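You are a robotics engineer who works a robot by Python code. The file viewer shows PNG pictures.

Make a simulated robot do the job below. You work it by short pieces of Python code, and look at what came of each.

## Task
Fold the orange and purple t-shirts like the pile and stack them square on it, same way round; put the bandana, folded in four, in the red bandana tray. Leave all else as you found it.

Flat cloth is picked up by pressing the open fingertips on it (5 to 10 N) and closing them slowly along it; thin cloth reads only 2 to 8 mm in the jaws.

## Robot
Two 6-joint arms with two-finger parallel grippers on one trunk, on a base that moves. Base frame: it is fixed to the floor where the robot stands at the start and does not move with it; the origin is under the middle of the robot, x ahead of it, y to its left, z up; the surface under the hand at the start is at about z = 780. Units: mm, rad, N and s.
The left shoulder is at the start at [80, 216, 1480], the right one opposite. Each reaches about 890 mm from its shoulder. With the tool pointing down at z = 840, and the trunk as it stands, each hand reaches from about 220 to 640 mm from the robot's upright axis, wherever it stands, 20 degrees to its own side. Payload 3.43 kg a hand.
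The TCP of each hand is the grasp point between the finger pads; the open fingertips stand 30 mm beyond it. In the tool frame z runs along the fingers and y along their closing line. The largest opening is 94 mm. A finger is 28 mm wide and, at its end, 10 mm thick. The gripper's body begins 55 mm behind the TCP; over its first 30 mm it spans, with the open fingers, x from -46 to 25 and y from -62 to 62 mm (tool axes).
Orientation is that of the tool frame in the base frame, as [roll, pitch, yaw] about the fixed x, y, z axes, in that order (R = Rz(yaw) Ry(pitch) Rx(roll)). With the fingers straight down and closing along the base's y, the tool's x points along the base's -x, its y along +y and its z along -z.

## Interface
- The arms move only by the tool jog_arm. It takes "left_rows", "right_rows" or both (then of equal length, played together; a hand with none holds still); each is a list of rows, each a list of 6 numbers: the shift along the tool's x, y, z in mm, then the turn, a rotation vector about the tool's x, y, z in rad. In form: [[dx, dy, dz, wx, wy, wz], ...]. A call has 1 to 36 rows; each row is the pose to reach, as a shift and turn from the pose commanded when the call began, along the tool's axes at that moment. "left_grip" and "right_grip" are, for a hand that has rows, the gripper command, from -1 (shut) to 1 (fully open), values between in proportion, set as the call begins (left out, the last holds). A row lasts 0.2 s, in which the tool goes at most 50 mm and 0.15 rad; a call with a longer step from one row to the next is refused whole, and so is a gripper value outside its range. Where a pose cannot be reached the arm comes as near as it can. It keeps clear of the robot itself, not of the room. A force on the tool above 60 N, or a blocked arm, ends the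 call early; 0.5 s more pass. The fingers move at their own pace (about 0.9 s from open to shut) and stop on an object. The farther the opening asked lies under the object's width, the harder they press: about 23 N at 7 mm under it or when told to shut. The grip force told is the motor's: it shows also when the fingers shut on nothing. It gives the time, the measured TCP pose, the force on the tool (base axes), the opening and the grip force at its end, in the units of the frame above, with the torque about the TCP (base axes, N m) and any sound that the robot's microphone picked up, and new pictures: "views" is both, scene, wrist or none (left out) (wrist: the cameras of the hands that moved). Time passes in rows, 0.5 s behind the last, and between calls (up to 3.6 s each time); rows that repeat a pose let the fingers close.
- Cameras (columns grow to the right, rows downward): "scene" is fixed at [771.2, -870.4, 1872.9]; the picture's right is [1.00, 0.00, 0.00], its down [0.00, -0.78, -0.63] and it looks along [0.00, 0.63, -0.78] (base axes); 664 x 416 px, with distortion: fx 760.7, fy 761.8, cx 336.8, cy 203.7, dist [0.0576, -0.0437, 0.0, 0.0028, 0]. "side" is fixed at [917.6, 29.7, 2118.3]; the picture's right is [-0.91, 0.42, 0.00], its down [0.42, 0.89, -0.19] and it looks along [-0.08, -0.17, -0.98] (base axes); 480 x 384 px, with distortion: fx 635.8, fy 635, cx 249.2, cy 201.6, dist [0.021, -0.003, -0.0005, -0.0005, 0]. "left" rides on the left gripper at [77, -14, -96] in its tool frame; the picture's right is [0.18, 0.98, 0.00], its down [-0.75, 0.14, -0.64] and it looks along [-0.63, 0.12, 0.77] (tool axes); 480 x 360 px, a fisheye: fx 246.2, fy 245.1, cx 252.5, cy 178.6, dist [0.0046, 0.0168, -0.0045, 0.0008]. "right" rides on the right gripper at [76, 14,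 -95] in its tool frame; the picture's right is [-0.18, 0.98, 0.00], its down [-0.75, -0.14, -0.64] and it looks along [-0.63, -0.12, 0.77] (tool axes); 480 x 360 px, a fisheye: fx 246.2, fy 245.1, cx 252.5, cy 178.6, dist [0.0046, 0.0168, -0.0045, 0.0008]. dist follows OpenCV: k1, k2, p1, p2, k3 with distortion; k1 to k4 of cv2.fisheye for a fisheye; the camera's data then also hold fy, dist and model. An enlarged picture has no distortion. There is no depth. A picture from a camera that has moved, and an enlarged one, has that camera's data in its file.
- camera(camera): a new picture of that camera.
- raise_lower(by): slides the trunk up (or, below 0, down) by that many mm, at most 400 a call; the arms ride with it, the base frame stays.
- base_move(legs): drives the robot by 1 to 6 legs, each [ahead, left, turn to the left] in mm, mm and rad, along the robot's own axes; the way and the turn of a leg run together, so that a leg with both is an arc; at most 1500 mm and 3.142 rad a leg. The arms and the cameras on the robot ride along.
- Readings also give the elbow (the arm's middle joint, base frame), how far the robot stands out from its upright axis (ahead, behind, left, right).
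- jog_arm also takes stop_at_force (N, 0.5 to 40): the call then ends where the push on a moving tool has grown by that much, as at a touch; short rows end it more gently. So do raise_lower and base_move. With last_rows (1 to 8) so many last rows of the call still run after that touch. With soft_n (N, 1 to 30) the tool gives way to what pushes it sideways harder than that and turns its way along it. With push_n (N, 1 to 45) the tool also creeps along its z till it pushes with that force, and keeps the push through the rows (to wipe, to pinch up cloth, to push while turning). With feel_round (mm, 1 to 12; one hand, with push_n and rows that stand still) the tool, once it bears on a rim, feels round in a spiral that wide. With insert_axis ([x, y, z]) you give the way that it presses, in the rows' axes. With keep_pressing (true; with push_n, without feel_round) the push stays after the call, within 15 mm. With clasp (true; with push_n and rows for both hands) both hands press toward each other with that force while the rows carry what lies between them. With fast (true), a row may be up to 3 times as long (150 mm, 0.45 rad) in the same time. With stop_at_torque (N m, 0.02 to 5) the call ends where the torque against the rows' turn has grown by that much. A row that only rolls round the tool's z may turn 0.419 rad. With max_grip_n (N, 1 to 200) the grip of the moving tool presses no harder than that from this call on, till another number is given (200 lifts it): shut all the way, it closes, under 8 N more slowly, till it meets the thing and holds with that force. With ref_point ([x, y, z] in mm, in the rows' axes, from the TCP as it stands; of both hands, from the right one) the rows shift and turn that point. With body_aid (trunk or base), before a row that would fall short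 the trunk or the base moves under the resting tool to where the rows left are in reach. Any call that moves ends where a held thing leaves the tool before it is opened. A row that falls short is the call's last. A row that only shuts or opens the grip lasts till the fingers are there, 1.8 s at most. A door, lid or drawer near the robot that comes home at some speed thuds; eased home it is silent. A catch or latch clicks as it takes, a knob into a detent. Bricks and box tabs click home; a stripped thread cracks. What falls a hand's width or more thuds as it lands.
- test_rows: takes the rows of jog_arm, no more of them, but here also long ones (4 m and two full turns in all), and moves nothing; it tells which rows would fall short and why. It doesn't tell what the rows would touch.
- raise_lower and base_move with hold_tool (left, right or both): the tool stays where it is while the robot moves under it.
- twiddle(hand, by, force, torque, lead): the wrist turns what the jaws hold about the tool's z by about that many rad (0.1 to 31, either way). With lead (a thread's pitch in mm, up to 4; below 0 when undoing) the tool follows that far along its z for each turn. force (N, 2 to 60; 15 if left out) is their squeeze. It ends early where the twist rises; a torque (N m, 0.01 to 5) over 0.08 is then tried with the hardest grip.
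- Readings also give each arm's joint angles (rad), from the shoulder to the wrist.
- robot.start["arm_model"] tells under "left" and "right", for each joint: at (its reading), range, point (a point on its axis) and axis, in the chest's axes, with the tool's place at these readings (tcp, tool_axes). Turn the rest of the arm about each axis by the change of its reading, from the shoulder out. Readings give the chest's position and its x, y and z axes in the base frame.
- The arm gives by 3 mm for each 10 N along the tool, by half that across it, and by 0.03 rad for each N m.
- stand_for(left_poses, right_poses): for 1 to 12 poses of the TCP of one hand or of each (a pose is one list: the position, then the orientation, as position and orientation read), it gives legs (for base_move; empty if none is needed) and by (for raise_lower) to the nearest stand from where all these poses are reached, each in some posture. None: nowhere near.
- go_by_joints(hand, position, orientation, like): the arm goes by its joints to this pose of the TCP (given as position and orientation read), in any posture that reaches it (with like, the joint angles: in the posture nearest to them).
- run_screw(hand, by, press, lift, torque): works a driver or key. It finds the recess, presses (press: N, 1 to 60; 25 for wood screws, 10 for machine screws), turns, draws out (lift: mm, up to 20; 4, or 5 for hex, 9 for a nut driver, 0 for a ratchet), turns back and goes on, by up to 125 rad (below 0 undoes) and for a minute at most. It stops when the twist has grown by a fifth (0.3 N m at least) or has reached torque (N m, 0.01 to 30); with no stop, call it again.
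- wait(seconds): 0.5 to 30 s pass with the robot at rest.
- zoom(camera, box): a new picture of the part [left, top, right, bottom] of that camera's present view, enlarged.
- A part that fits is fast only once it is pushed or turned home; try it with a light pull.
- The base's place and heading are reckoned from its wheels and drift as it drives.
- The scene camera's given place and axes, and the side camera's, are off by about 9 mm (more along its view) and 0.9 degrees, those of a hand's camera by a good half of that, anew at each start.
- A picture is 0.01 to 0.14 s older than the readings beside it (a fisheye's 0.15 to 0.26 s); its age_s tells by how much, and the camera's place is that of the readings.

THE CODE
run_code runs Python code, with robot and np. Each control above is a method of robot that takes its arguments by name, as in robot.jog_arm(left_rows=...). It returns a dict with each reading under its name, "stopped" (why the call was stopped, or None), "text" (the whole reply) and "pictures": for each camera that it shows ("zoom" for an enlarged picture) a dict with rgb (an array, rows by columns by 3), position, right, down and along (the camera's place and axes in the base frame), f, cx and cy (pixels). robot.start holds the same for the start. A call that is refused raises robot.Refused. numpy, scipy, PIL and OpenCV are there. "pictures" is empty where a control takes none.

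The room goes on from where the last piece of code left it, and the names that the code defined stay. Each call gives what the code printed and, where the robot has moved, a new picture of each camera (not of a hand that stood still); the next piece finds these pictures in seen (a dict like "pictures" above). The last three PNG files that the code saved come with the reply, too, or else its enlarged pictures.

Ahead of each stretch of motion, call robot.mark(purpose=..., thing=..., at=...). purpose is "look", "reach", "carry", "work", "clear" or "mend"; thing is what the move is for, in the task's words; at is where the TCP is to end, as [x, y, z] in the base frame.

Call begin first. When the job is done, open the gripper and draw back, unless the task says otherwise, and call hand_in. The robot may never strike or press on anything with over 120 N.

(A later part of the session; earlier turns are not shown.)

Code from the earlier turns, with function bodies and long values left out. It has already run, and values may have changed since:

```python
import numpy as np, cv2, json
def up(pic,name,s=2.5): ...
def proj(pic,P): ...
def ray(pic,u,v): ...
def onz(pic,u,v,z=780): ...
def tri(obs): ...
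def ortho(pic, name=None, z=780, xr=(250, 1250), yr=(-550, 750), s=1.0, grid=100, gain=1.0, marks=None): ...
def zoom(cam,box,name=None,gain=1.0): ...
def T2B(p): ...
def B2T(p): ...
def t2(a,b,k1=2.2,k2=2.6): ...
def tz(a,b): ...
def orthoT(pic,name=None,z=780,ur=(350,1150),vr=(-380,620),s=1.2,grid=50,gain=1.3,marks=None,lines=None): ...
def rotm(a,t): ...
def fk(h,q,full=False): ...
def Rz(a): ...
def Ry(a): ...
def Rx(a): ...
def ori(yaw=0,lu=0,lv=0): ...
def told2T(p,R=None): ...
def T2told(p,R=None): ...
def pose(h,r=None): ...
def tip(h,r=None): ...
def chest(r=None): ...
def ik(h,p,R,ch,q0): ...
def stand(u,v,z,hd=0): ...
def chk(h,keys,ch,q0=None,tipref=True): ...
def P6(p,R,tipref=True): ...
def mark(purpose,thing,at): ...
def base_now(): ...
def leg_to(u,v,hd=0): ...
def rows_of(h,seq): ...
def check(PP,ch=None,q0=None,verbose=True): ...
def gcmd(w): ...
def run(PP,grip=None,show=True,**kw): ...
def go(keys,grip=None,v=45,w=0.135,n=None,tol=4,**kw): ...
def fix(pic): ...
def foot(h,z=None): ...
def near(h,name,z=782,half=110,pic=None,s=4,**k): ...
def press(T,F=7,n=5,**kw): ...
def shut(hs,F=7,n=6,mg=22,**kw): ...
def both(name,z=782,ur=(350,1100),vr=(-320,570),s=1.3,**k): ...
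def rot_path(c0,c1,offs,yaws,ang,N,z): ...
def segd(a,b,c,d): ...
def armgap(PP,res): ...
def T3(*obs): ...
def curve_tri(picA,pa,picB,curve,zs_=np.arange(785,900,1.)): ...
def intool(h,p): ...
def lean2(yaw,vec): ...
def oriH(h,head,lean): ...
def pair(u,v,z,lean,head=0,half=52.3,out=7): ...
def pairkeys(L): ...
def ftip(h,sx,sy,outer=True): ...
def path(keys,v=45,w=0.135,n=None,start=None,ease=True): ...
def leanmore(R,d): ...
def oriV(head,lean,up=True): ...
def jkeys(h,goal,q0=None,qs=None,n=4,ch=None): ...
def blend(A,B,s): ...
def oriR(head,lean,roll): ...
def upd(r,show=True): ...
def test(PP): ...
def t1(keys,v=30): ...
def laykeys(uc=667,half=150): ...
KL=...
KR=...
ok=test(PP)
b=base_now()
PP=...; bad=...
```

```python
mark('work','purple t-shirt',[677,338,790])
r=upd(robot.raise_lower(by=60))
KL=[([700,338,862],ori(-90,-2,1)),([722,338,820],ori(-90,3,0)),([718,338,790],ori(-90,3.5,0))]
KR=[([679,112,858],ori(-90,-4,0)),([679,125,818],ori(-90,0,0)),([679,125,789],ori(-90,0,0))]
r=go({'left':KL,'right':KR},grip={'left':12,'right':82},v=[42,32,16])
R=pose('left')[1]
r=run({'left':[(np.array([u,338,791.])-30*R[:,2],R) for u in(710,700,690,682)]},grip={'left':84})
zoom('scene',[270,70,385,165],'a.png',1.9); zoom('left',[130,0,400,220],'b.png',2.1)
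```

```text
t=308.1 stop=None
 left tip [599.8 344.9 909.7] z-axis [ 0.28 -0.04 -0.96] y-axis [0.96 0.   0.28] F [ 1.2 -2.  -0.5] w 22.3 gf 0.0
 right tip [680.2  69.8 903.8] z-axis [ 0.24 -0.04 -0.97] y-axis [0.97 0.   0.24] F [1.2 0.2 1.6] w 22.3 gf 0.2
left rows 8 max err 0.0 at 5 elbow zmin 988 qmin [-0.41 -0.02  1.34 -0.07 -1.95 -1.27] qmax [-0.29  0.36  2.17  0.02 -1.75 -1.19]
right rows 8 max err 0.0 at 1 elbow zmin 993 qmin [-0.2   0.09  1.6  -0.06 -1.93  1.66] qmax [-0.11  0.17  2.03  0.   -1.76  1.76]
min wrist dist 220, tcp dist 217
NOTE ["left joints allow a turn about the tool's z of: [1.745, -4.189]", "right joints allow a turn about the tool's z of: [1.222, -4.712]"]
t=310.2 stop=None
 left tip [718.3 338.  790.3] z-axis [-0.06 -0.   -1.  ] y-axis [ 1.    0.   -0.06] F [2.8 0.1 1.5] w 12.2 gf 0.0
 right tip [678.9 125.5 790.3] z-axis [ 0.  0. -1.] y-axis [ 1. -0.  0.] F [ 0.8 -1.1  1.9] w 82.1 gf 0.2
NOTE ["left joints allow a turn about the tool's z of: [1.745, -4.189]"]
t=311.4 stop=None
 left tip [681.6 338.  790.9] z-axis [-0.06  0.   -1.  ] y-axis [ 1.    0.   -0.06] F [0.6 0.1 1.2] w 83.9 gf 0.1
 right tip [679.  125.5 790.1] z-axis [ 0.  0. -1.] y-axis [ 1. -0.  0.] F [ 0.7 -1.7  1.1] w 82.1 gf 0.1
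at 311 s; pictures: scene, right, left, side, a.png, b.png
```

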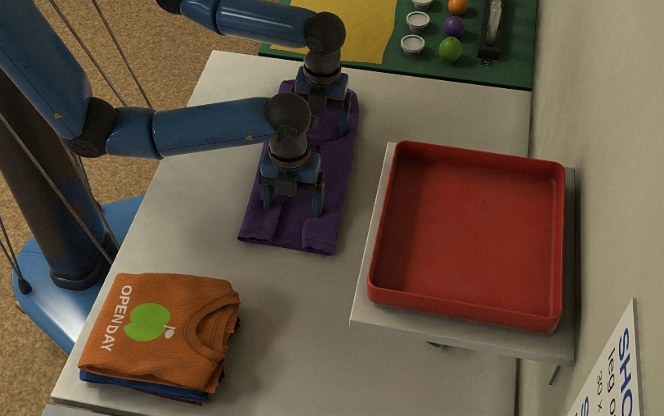

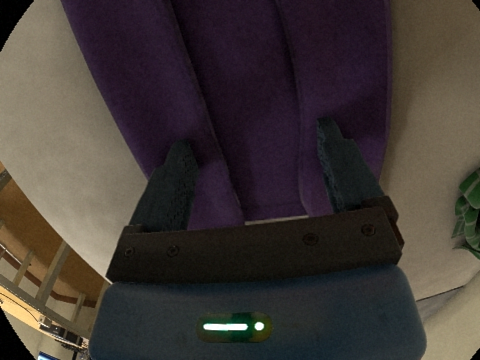

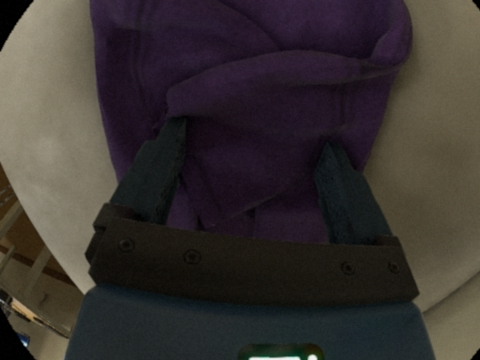

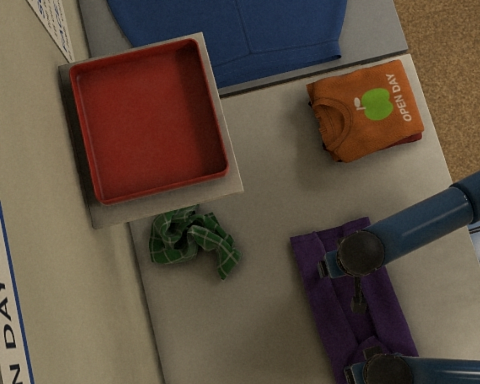

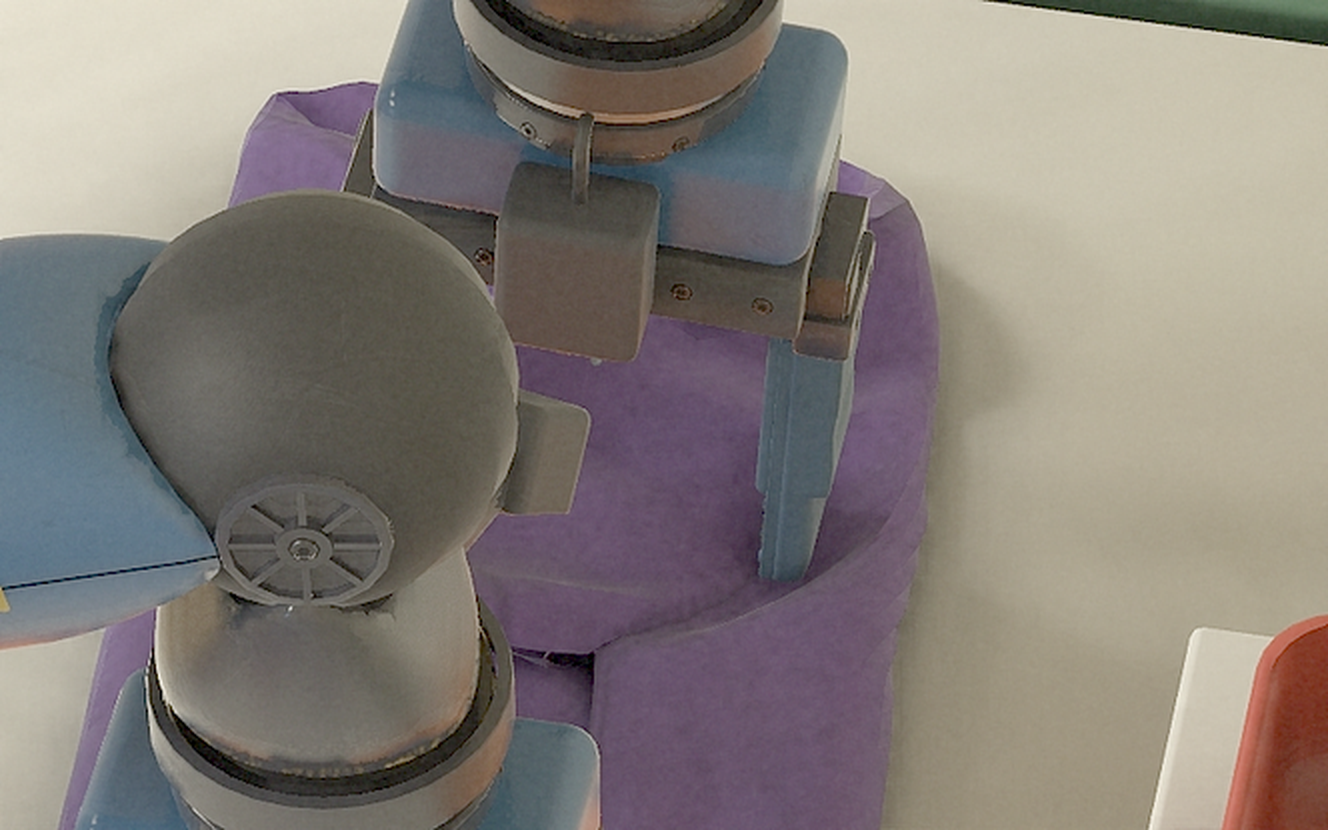

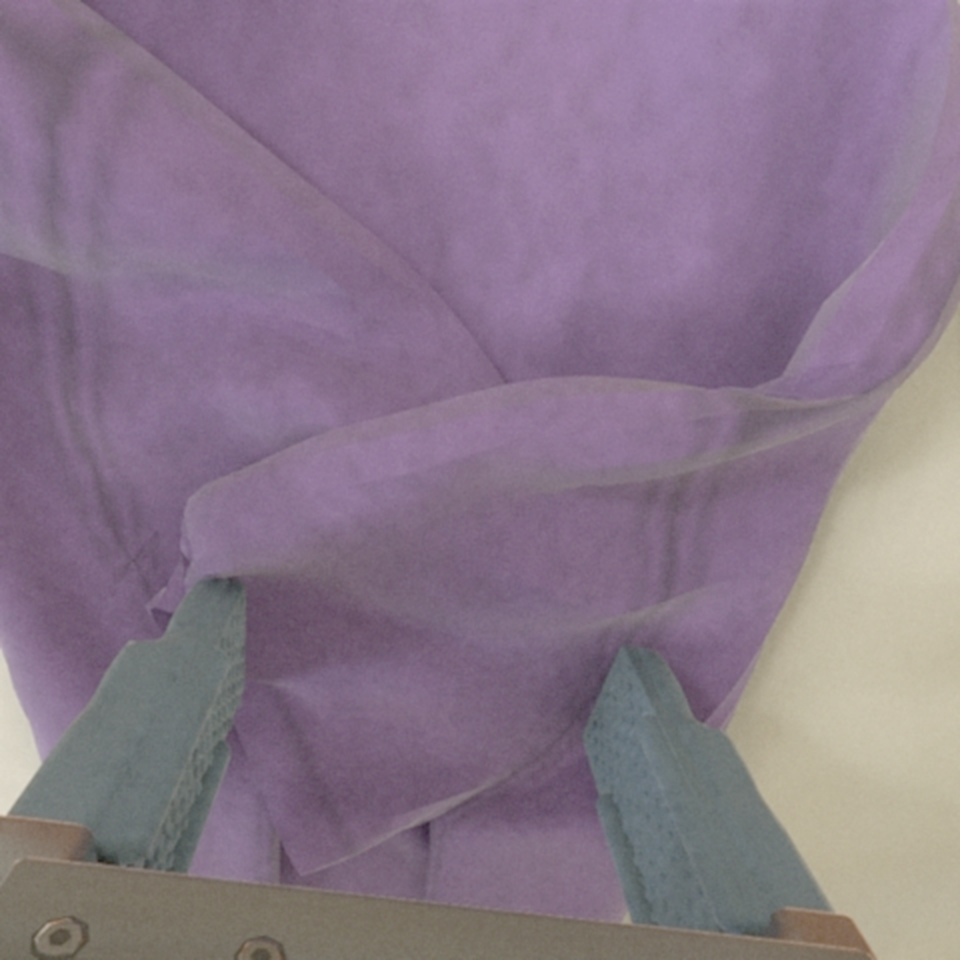

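```python
for c in['scene','side','left','right']: seen[c]=robot.camera(camera=c)['pictures'][c]
both('a.png',ur=(520,820),vr=(0,500),s=2.3,z=788)
orthoT(fix(seen['left']),'b.png',z=790,ur=(550,800),vr=(260,480),s=3.2,grid=20,gain=1.9,lines=foot('left'))
orthoT(fix(seen['right']),'c.png',z=788,ur=(550,800),vr=(0,260),s=3.2,grid=20,gain=1.9,lines=foot('right'))
```

```text
at 311 s; pictures: a.png, b.png, c.png
```

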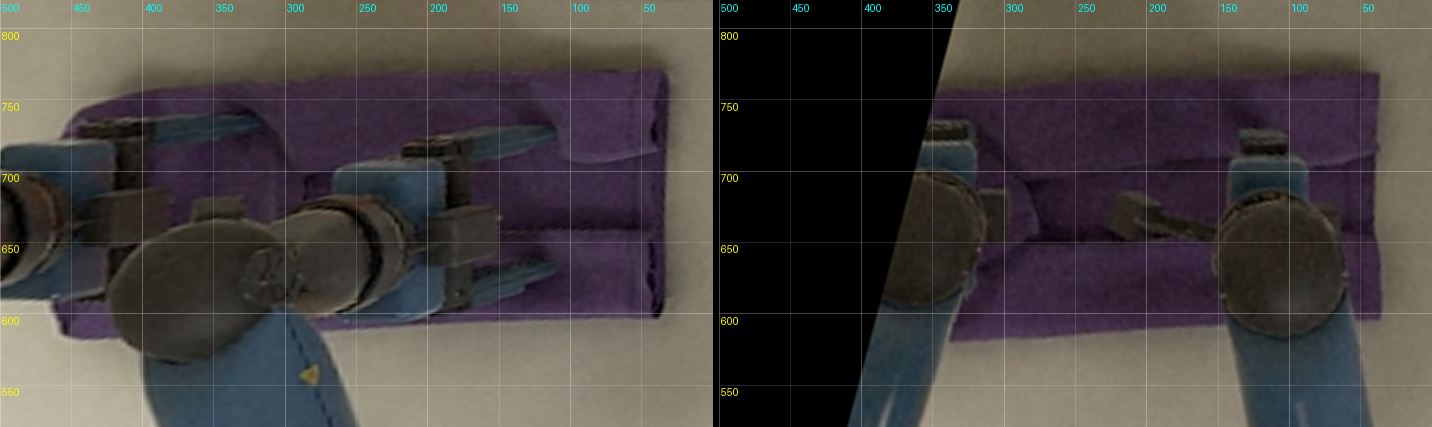

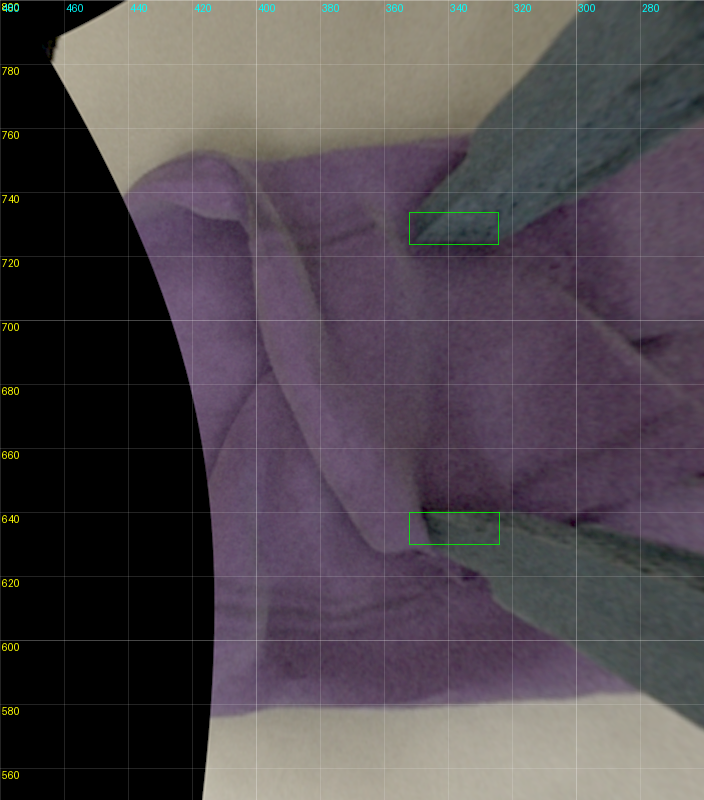

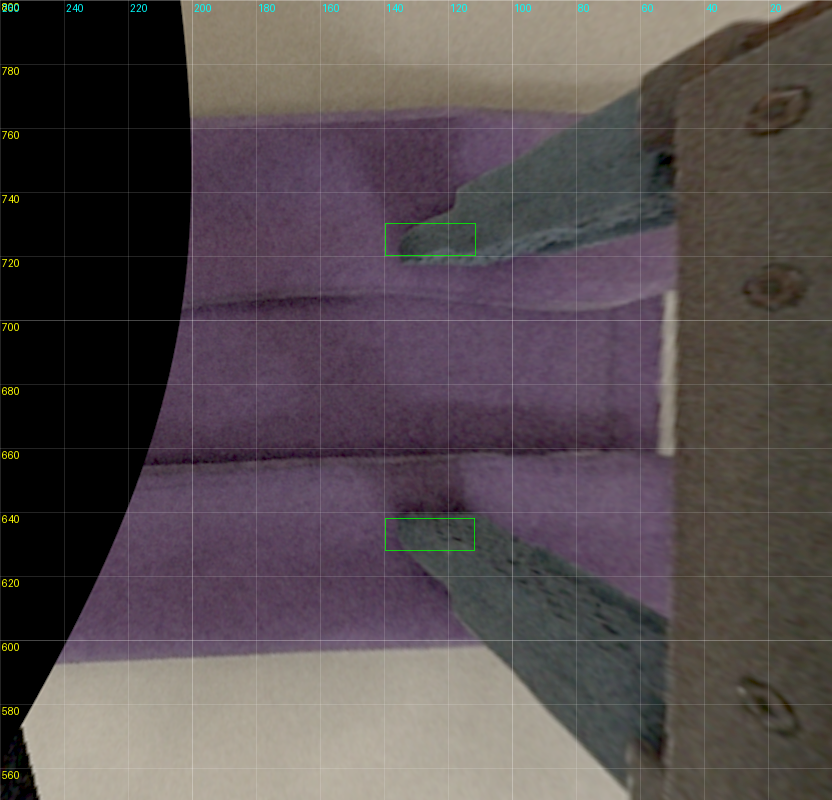

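```python
c0=np.array([671.5,250]); tl,tr=tip('left'),tip('right')
PP=rot_path(c0,(564,312),{'left':tl[:2]-c0,'right':tr[:2]-c0},{'left':-90,'right':-90},87.3,17,{'left':787.5,'right':786.5})
PP={'left':[(np.r_[tl[:2],817.5],ori(-90))]*2+PP['left'],'right':[(np.r_[tr[:2],816.5],ori(-90))]*2+PP['right']}
bad,res=check(PP); print(armgap(PP,res)); ok=test(PP)
if ok and bad<3:
    mark('work','purple t-shirt',PP['left'][-1][0])
    r=run(PP,push_n=5)
    for c in['scene','side','left','right']: seen[c]=robot.camera(camera=c)['pictures'][c]
    both('a.png',ur=(320,840),vr=(150,480),s=2.4,z=786)
```

```text
left rows 19 max err 0.0 at 17 elbow zmin 987 qmin [-0.64 -0.29  1.54  0.   -1.8  -1.24] qmax [-0.32  0.21  2.07  0.   -1.74  0.59]
right rows 19 max err 0.0 at 17 elbow zmin 999 qmin [-0.58  0.16  1.26  0.   -1.76  0.62] qmax [-0.2   0.4   1.59  0.   -1.66  1.76]
min wrist dist 213, tcp dist 213
[213. 213. 213. 213. 213. 212. 210. 207. 202. 197. 191. 184. 177. 169.
 160. 151. 141. 131. 126.]
TEST: every row is in reach
NOTE ["left joints allow a turn about the tool's z of: [3.491, -2.269]", "right joints allow a turn about the tool's z of: [2.269, -3.491]"]
t=315.7 stop=None
 left tip [476.7 326.4 787.7] z-axis [ 0.   -0.01 -1.  ] y-axis [ 0.05  1.   -0.01] F [2.4 1.8 4.5] w 83.9 gf 0.1
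 right tip [688.2 313.6 784.8] z-axis [ 0.  0. -1.] y-axis [0.04 1.   0.  ] F [-0.1 -1.   5.4] w 82.1 gf 0.5
at 316 s; pictures: scene, right, left, side, a.png
```

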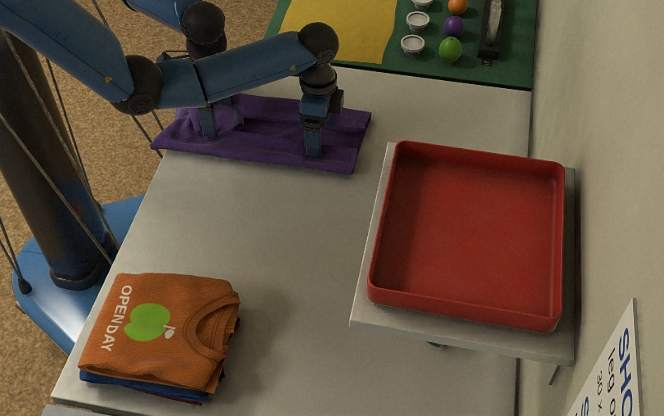

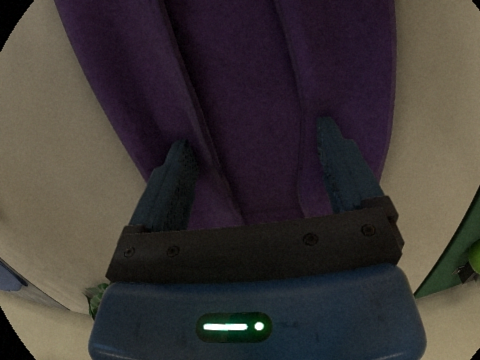

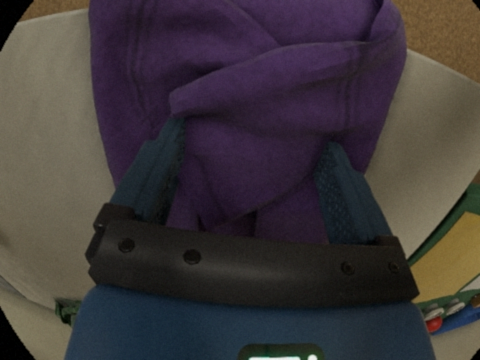

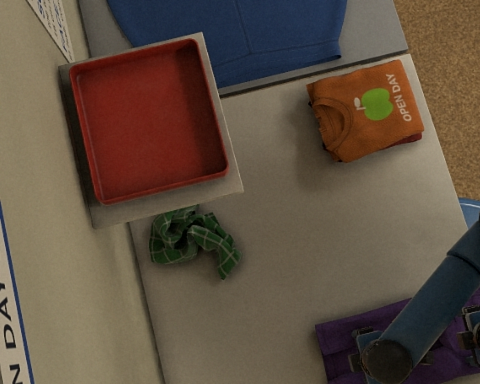

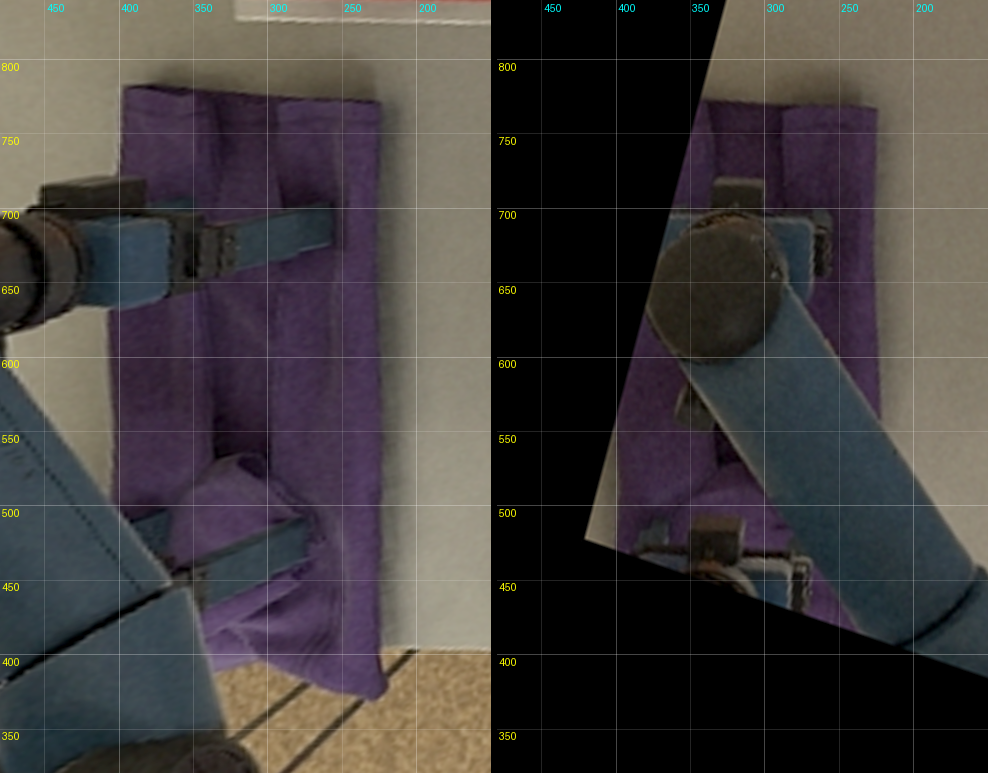

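```python
zoom('scene',[135,90,265,175],'a.png',1.9); zoom('left',[70,0,430,150],'b.png',2.1); zoom('scene',[320,95,390,185],'c.png',1.9)
```

```text
at 316 s; pictures: a.png, b.png, c.png
```

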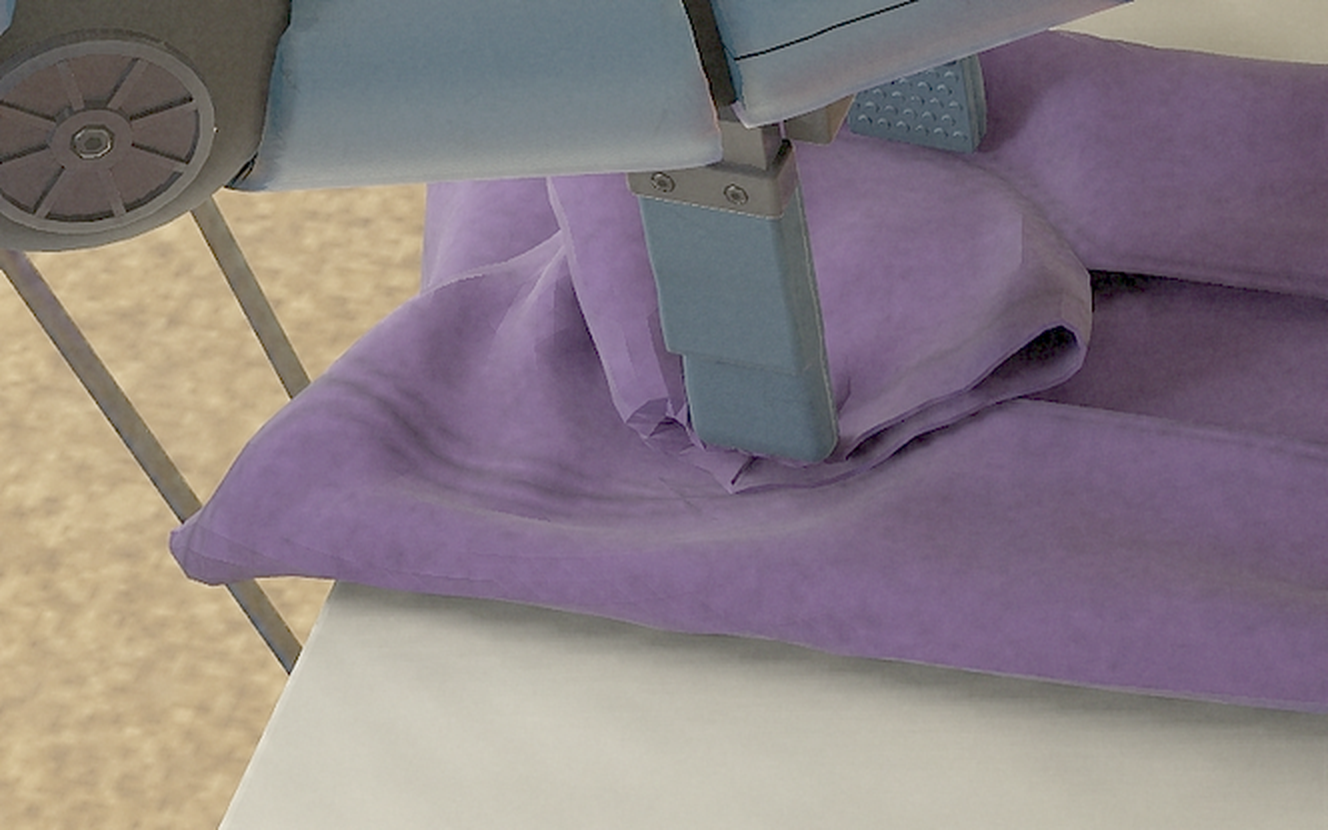

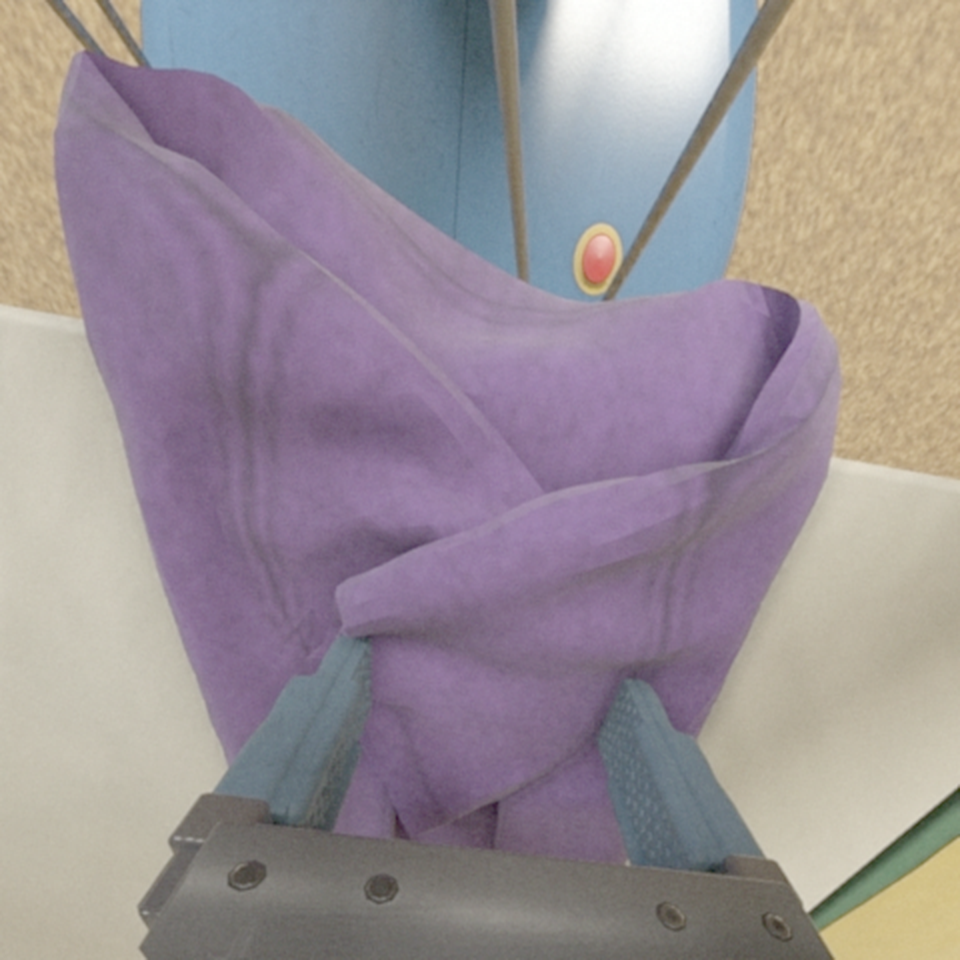

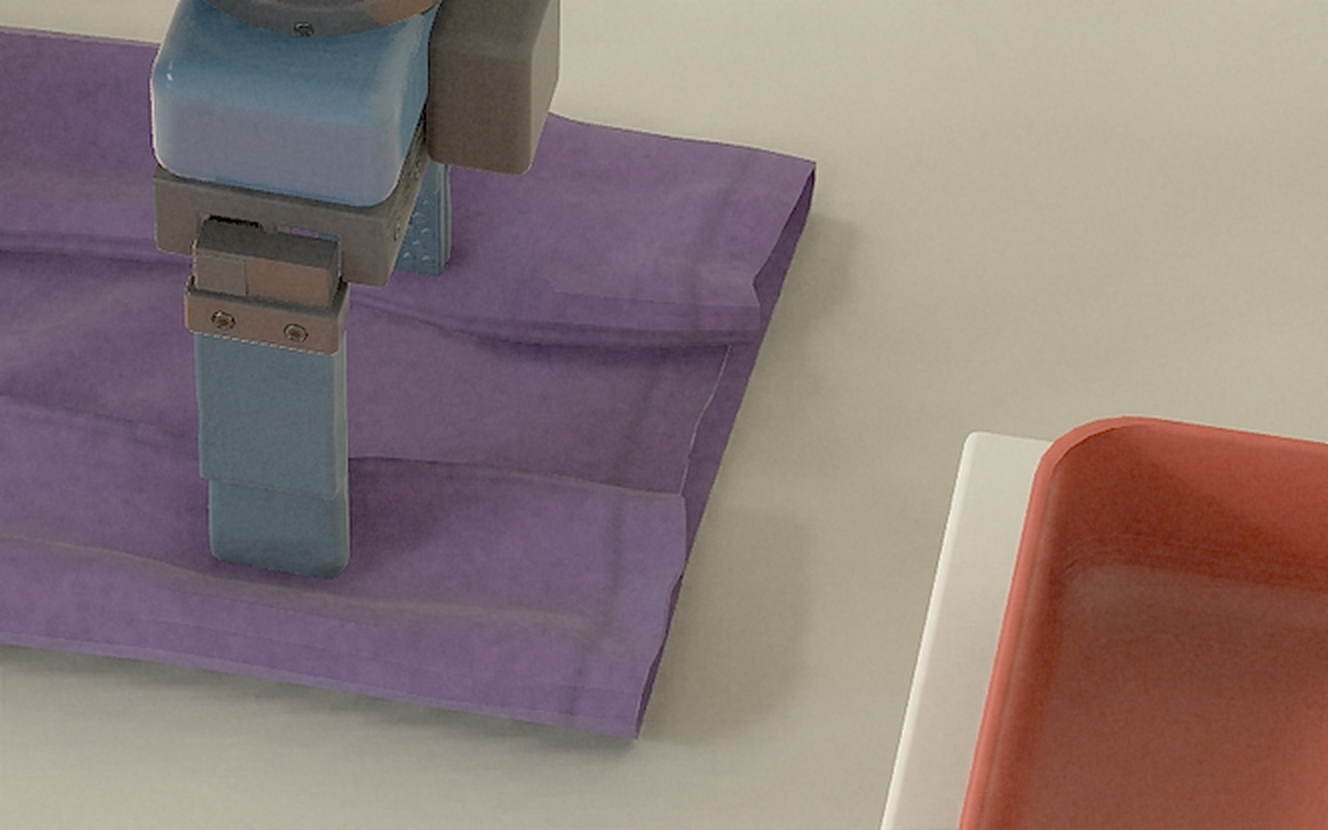

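```python
PP={h:[(pose(h)[0]+np.array([d,0,0]),pose(h)[1]) for d in(-4,-8)] for h in('left','right')}
r=run(PP,push_n=5,show=False)
KL=[([469,326,822],ori(-3)),([560,372,868],ori(-35,-6,3)),([700,390,868],ori(-75,-2,3)),([752,382,835],ori(-90,3,2.5))]
KR=[([680,313,822],ori(-3)),([705,262,868],ori(32,-2,-3)),([738,238,868],ori(72,0,-3)),([748,243,835],ori(90,3,-2.5))]
PP=path({'left':KL,'right':KR},v=[25,45,45,35],w=0.14); bad,res=check(PP); print(armgap(PP,res)); ok=test(PP)
if ok and bad<3:
    mark('reach','purple t-shirt',KL[-1][0])
    r=run(PP)
    r=upd(robot.jog_arm(left_rows=[[0]*6],right_rows=[[0]*6],left_grip=gcmd(42),right_grip=gcmd(42)),False) if False else r
    for c in['scene','side','left','right']: seen[c]=robot.camera(camera=c)['pictures'][c]
    both('a.png',ur=(320,840),vr=(150,480),s=2.4,z=786)
    near('left','b.png',z=786,half=80,s=5,gain=1.8); near('right','c.png',z=786,half=80,s=5,gain=1.8)
```

```text
NOTE ["left joints allow a turn about the tool's z of: [3.491, -2.269]", "right joints allow a turn about the tool's z of: [2.269, -3.491]"]
left rows 15 max err 0.0 at 4 elbow zmin 987 qmin [-0.66 -0.3   1.38 -0.02 -1.96 -1.39] qmax [-0.17  0.41  2.26  0.05 -1.82  0.61]
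right rows 15 max err 0.0 at 14 elbow zmin 1023 qmin [-0.59  0.35  1.26  0.   -1.88 -1.19] qmax [-0.37  0.49  1.58  0.06 -1.71  0.63]
min wrist dist 160, tcp dist 142
[128. 127. 139. 154. 168. 181. 189. 185. 180. 176. 172. 167. 161. 152.
 146.]
TEST: every row is in reach
NOTE ["left joints allow a turn about the tool's z of: [1.571, -4.363]", "right joints allow a turn about the tool's z of: [4.189, -1.745]"]
t=320.3 stop=None
 left tip [751.2 381.4 832.4] z-axis [-0.06 -0.03 -1.  ] y-axis [ 1.   -0.01 -0.06] F [ 0.2 -0.8  1.7] w 84.2 gf 0.0
 right tip [746.9 242.9 833.6] z-axis [-0.06  0.04 -1.  ] y-axis [-1.    0.    0.06] F [2.2 0.1 1.7] w 82.1 gf 0.0
at 320 s; pictures: scene, right, left, side, a.png, b.png, c.png
```

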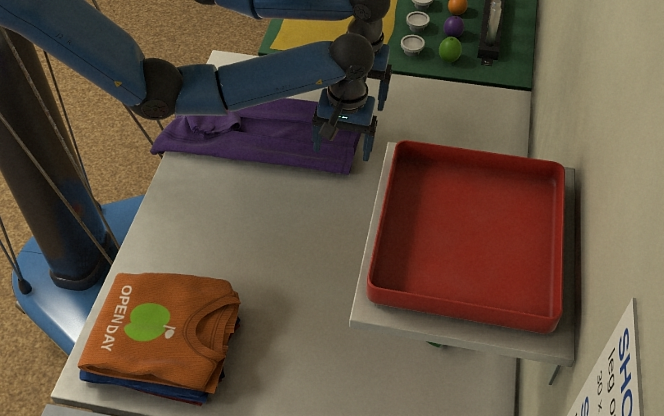

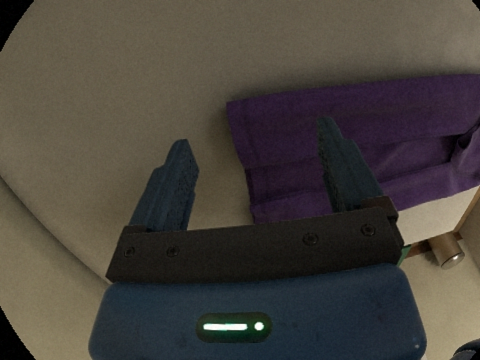

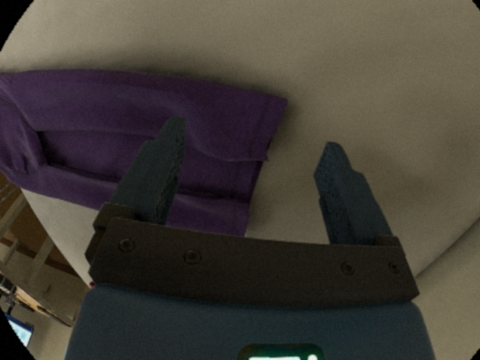

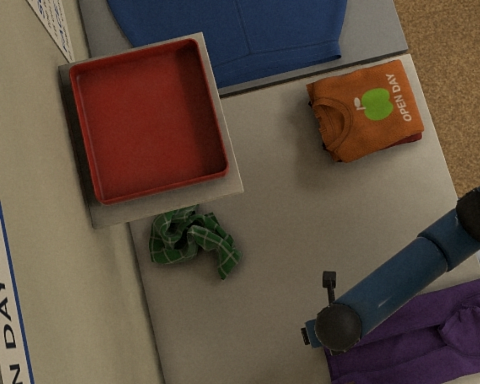

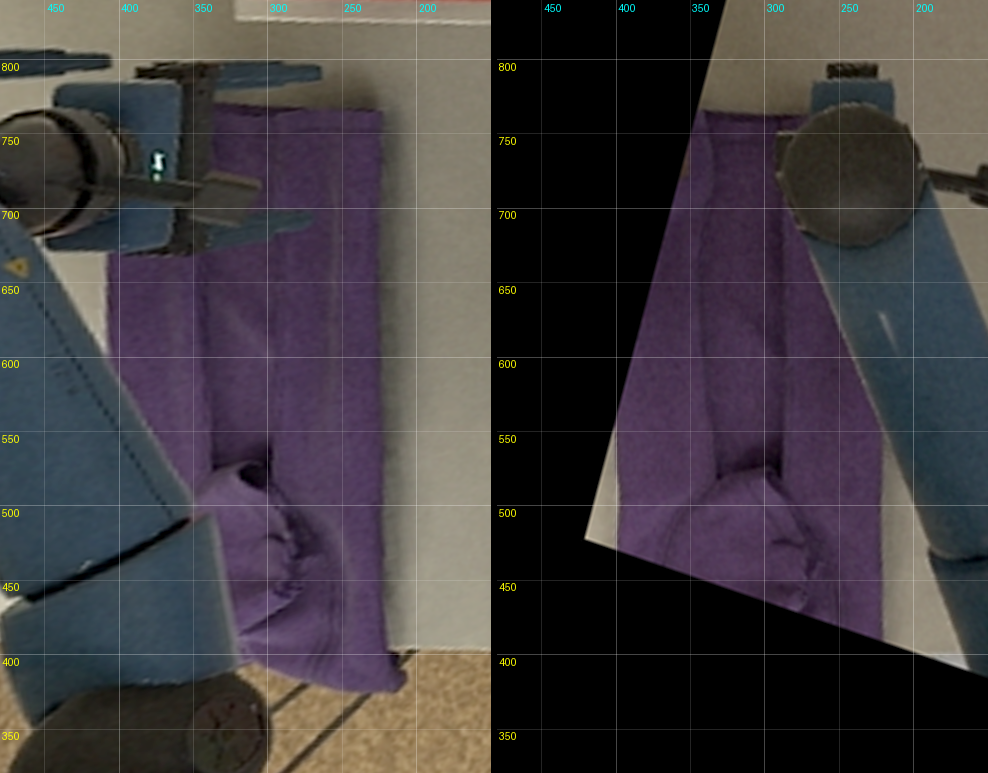

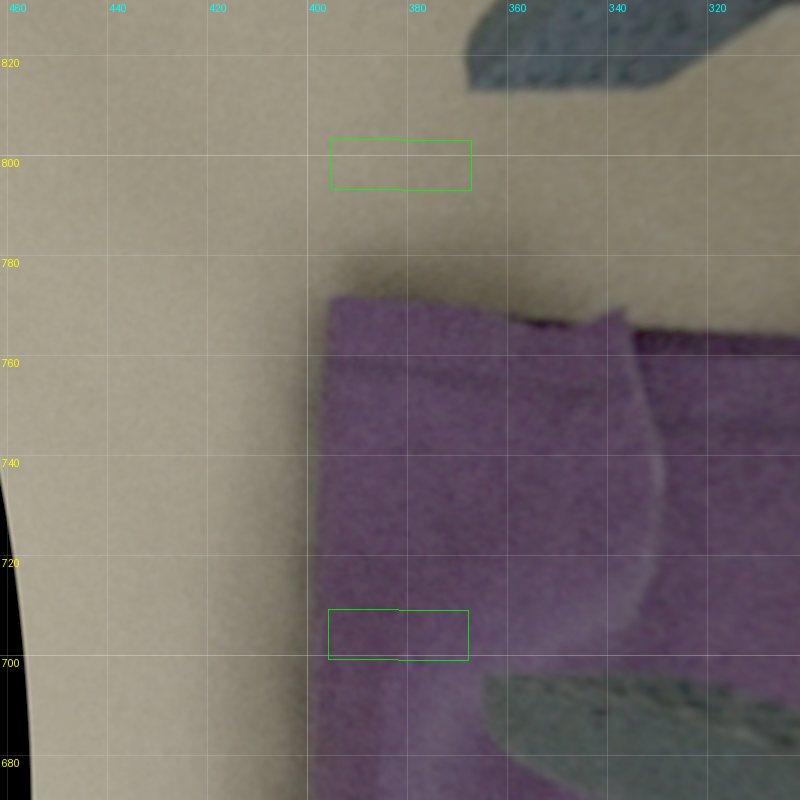

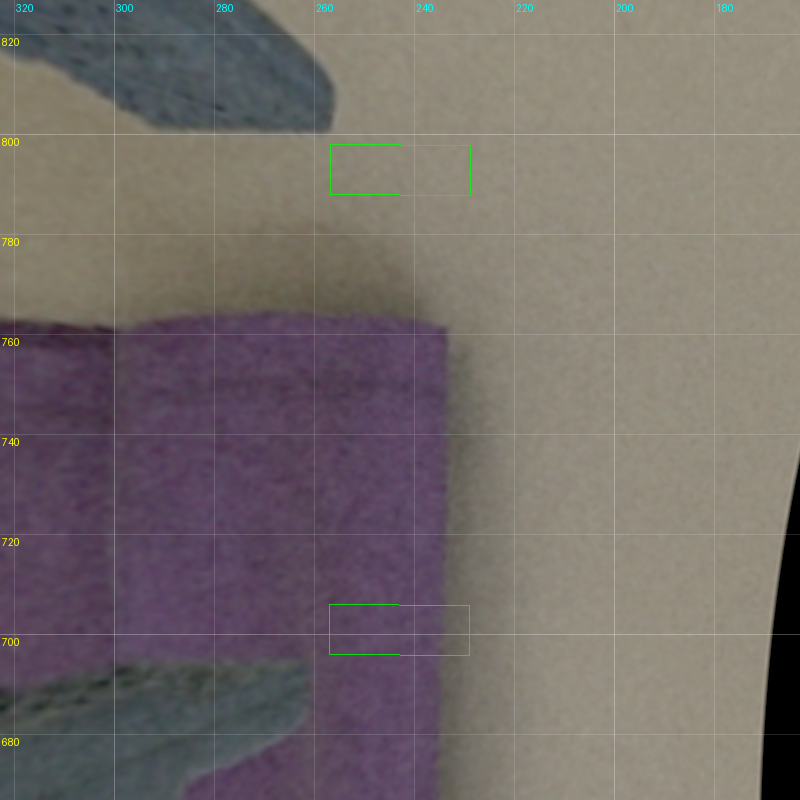

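```python
KL=[([759,379,812],ori(-90,5,2.5)),([759,378,794],ori(-90,5,2.5))]
KR=[([751,243,812],ori(90,5,-2.5)),([751,244,794],ori(90,5,-2.5))]
PP=path({'left':KL,'right':KR},v=[10,10],w=0.14); bad,res=check(PP); print(armgap(PP,res)); ok=test(PP)
if ok and bad<3:
    r=run(PP,grip={'left':38,'right':38},show=False)
    r=press({'left':[759,378,783.5],'right':[751,244,783.5]},F=6,n=4)
    zoom('left',[170,50,340,200],'a.png',2.0); zoom('right',[160,50,330,200],'b.png',2.0); zoom('scene',[135,110,215,180],'c.png',1.9)
```

```text
left rows 5 max err 0.0 at 1 elbow zmin 1037 qmin [-0.17  0.43  1.18  0.05 -1.82 -1.39] qmax [-0.17  0.46  1.33  0.06 -1.72 -1.39]
right rows 5 max err 0.0 at 1 elbow zmin 1051 qmin [-0.37  0.5   1.07  0.06 -1.77 -1.21] qmax [-0.36  0.53  1.22  0.07 -1.66 -1.19]
min wrist dist 155, tcp dist 137
[145. 144. 143. 142. 142.]
TEST: every row is in reach
NOTE ["left joints allow a turn about the tool's z of: [1.571, -4.363]", "right joints allow a turn about the tool's z of: [4.189, -1.745]"]
NOTE ["left joints allow a turn about the tool's z of: [1.571, -4.363]", "right joints allow a turn about the tool's z of: [4.189, -1.745]"]
t=323.7 stop=None
 left tip [758.2 378.  785. ] z-axis [-0.09 -0.05 -0.99] y-axis [ 1.    0.   -0.09] F [ 0.7 -0.9  3.7] w 37.8 gf 0.2
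 right tip [750.9 244.6 783. ] z-axis [-0.08  0.04 -1.  ] y-axis [-1.    0.    0.08] F [-1.6 -0.9  8.8] w 37.4 gf 0.0
at 324 s; pictures: scene, right, left, side, a.png, b.png, c.png
```

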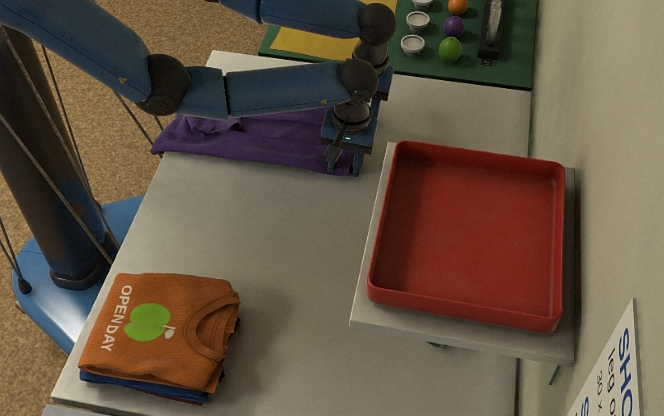

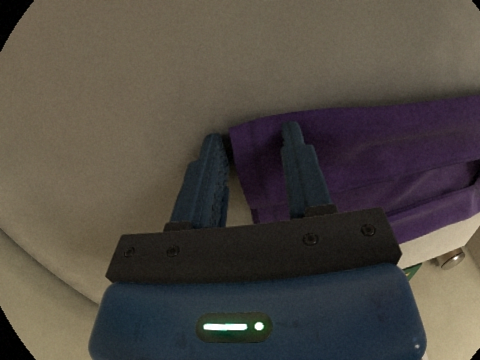

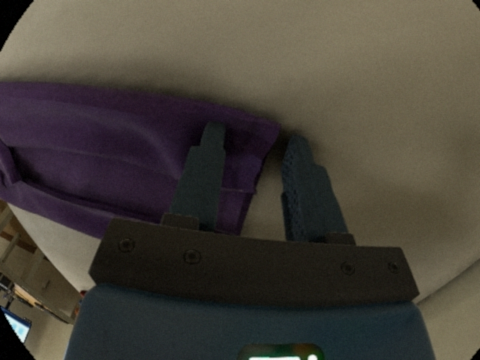

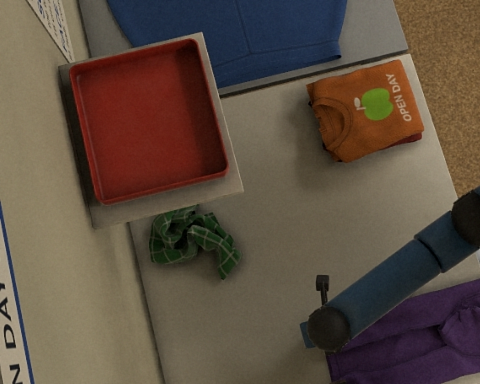

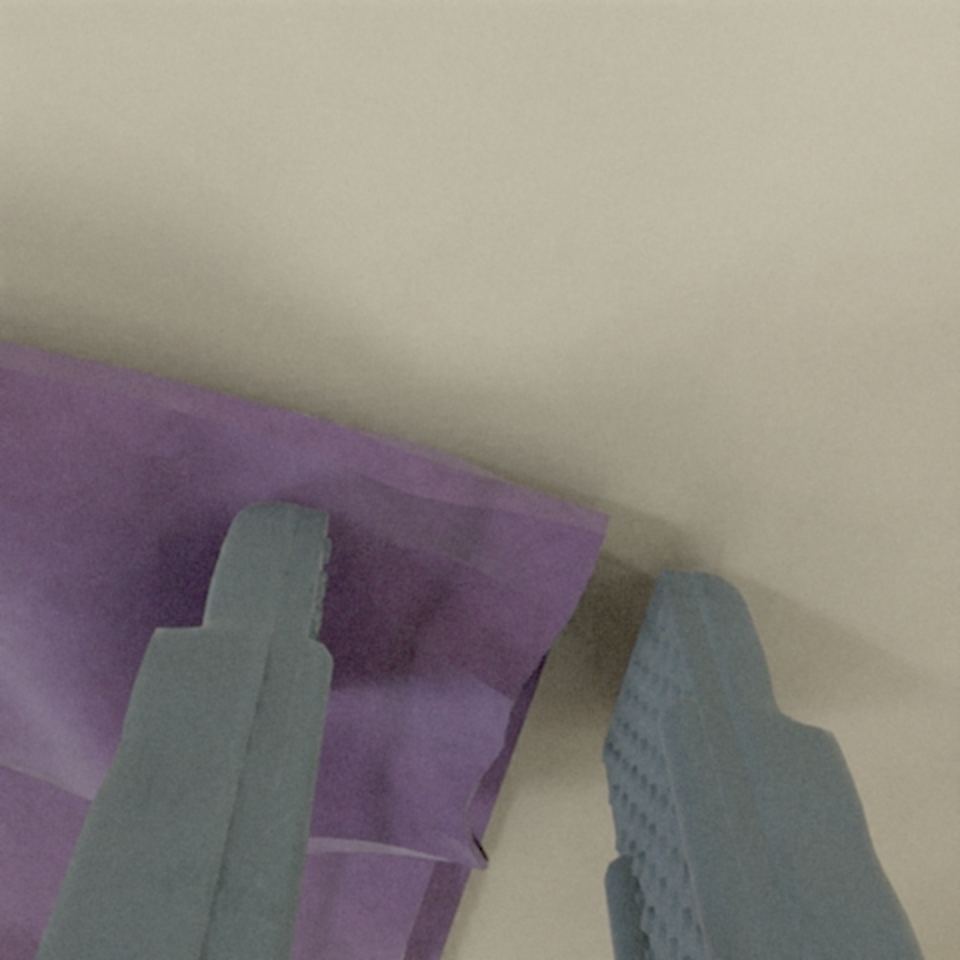

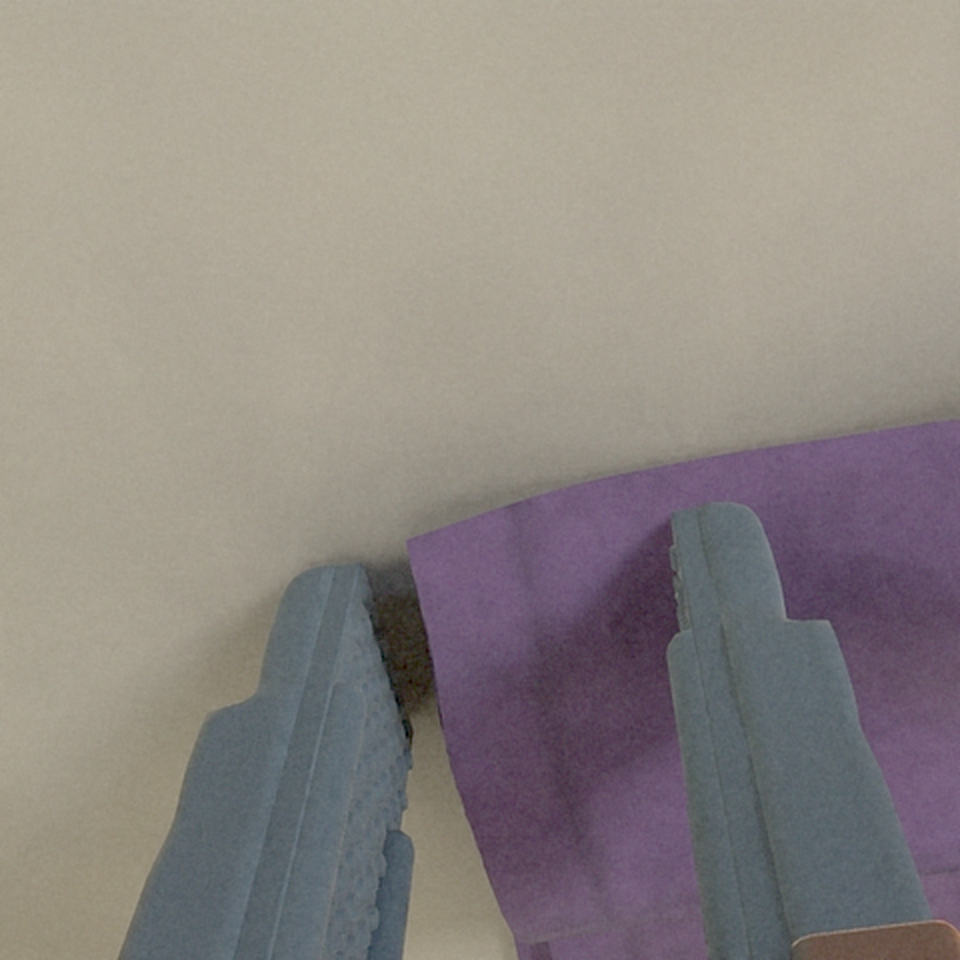

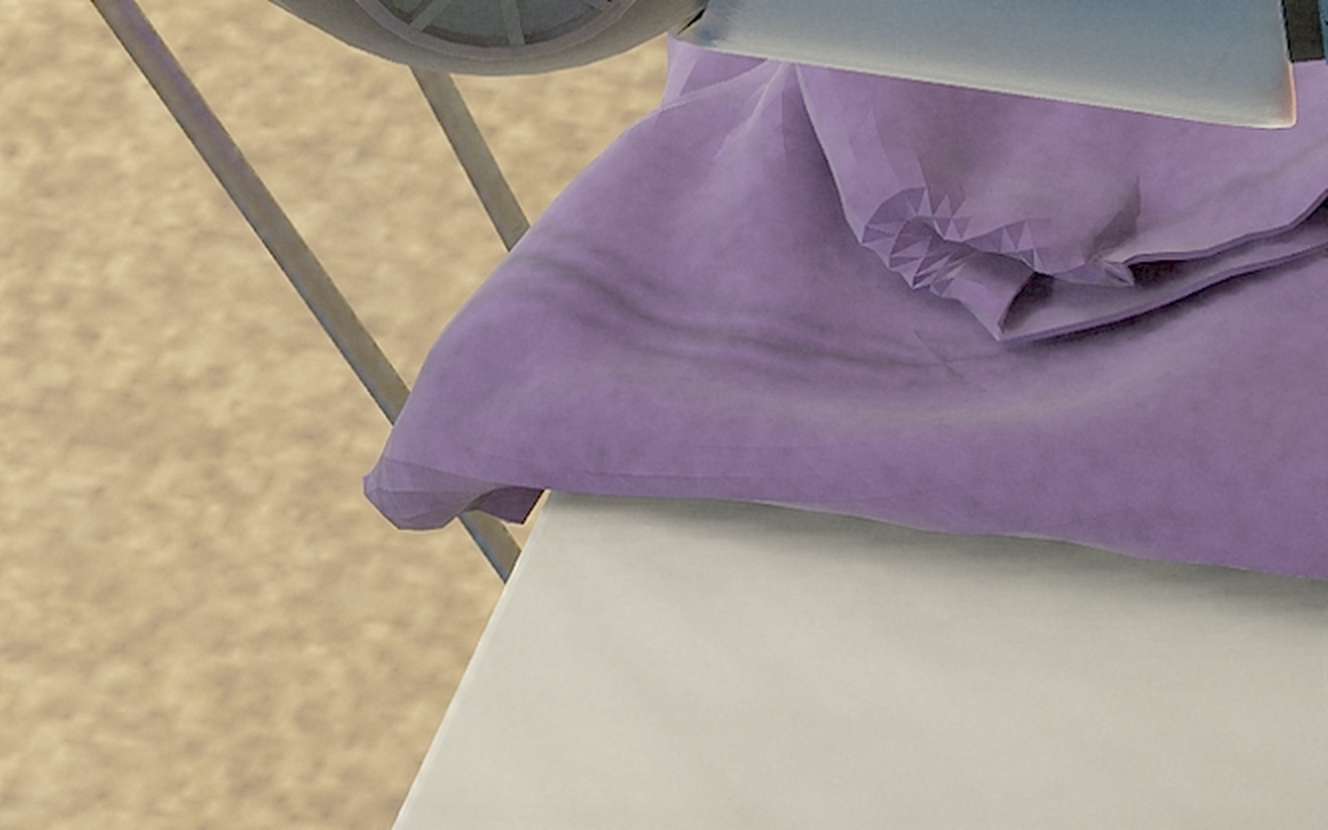

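```python
r=shut(['left','right'],F=6,n=6)
for c in['scene','side','left','right']: seen[c]=robot.camera(camera=c)['pictures'][c]
zoom('left',[170,50,340,200],'a.png',2.0); zoom('right',[160,50,330,200],'b.png',2.0); zoom('scene',[135,90,395,190],'c.png',1.9)
```

```text
NOTE ["left joints allow a turn about the tool's z of: [1.571, -4.363]", "right joints allow a turn about the tool's z of: [4.189, -1.745]"]
t=325.8 stop=None
 left tip [758.8 377.3 786.7] z-axis [-0.09 -0.05 -0.99] y-axis [ 1.    0.   -0.09] F [ 0.1 -1.   6.3] w 4.0 gf 22.9
 right tip [751.2 245.1 783.8] z-axis [-0.08  0.05 -1.  ] y-axis [-1.    0.    0.08] F [-0.8 -0.5  5.5] w 4.0 gf 23.1
at 326 s; pictures: scene, right, left, side, a.png, b.png, c.png
```

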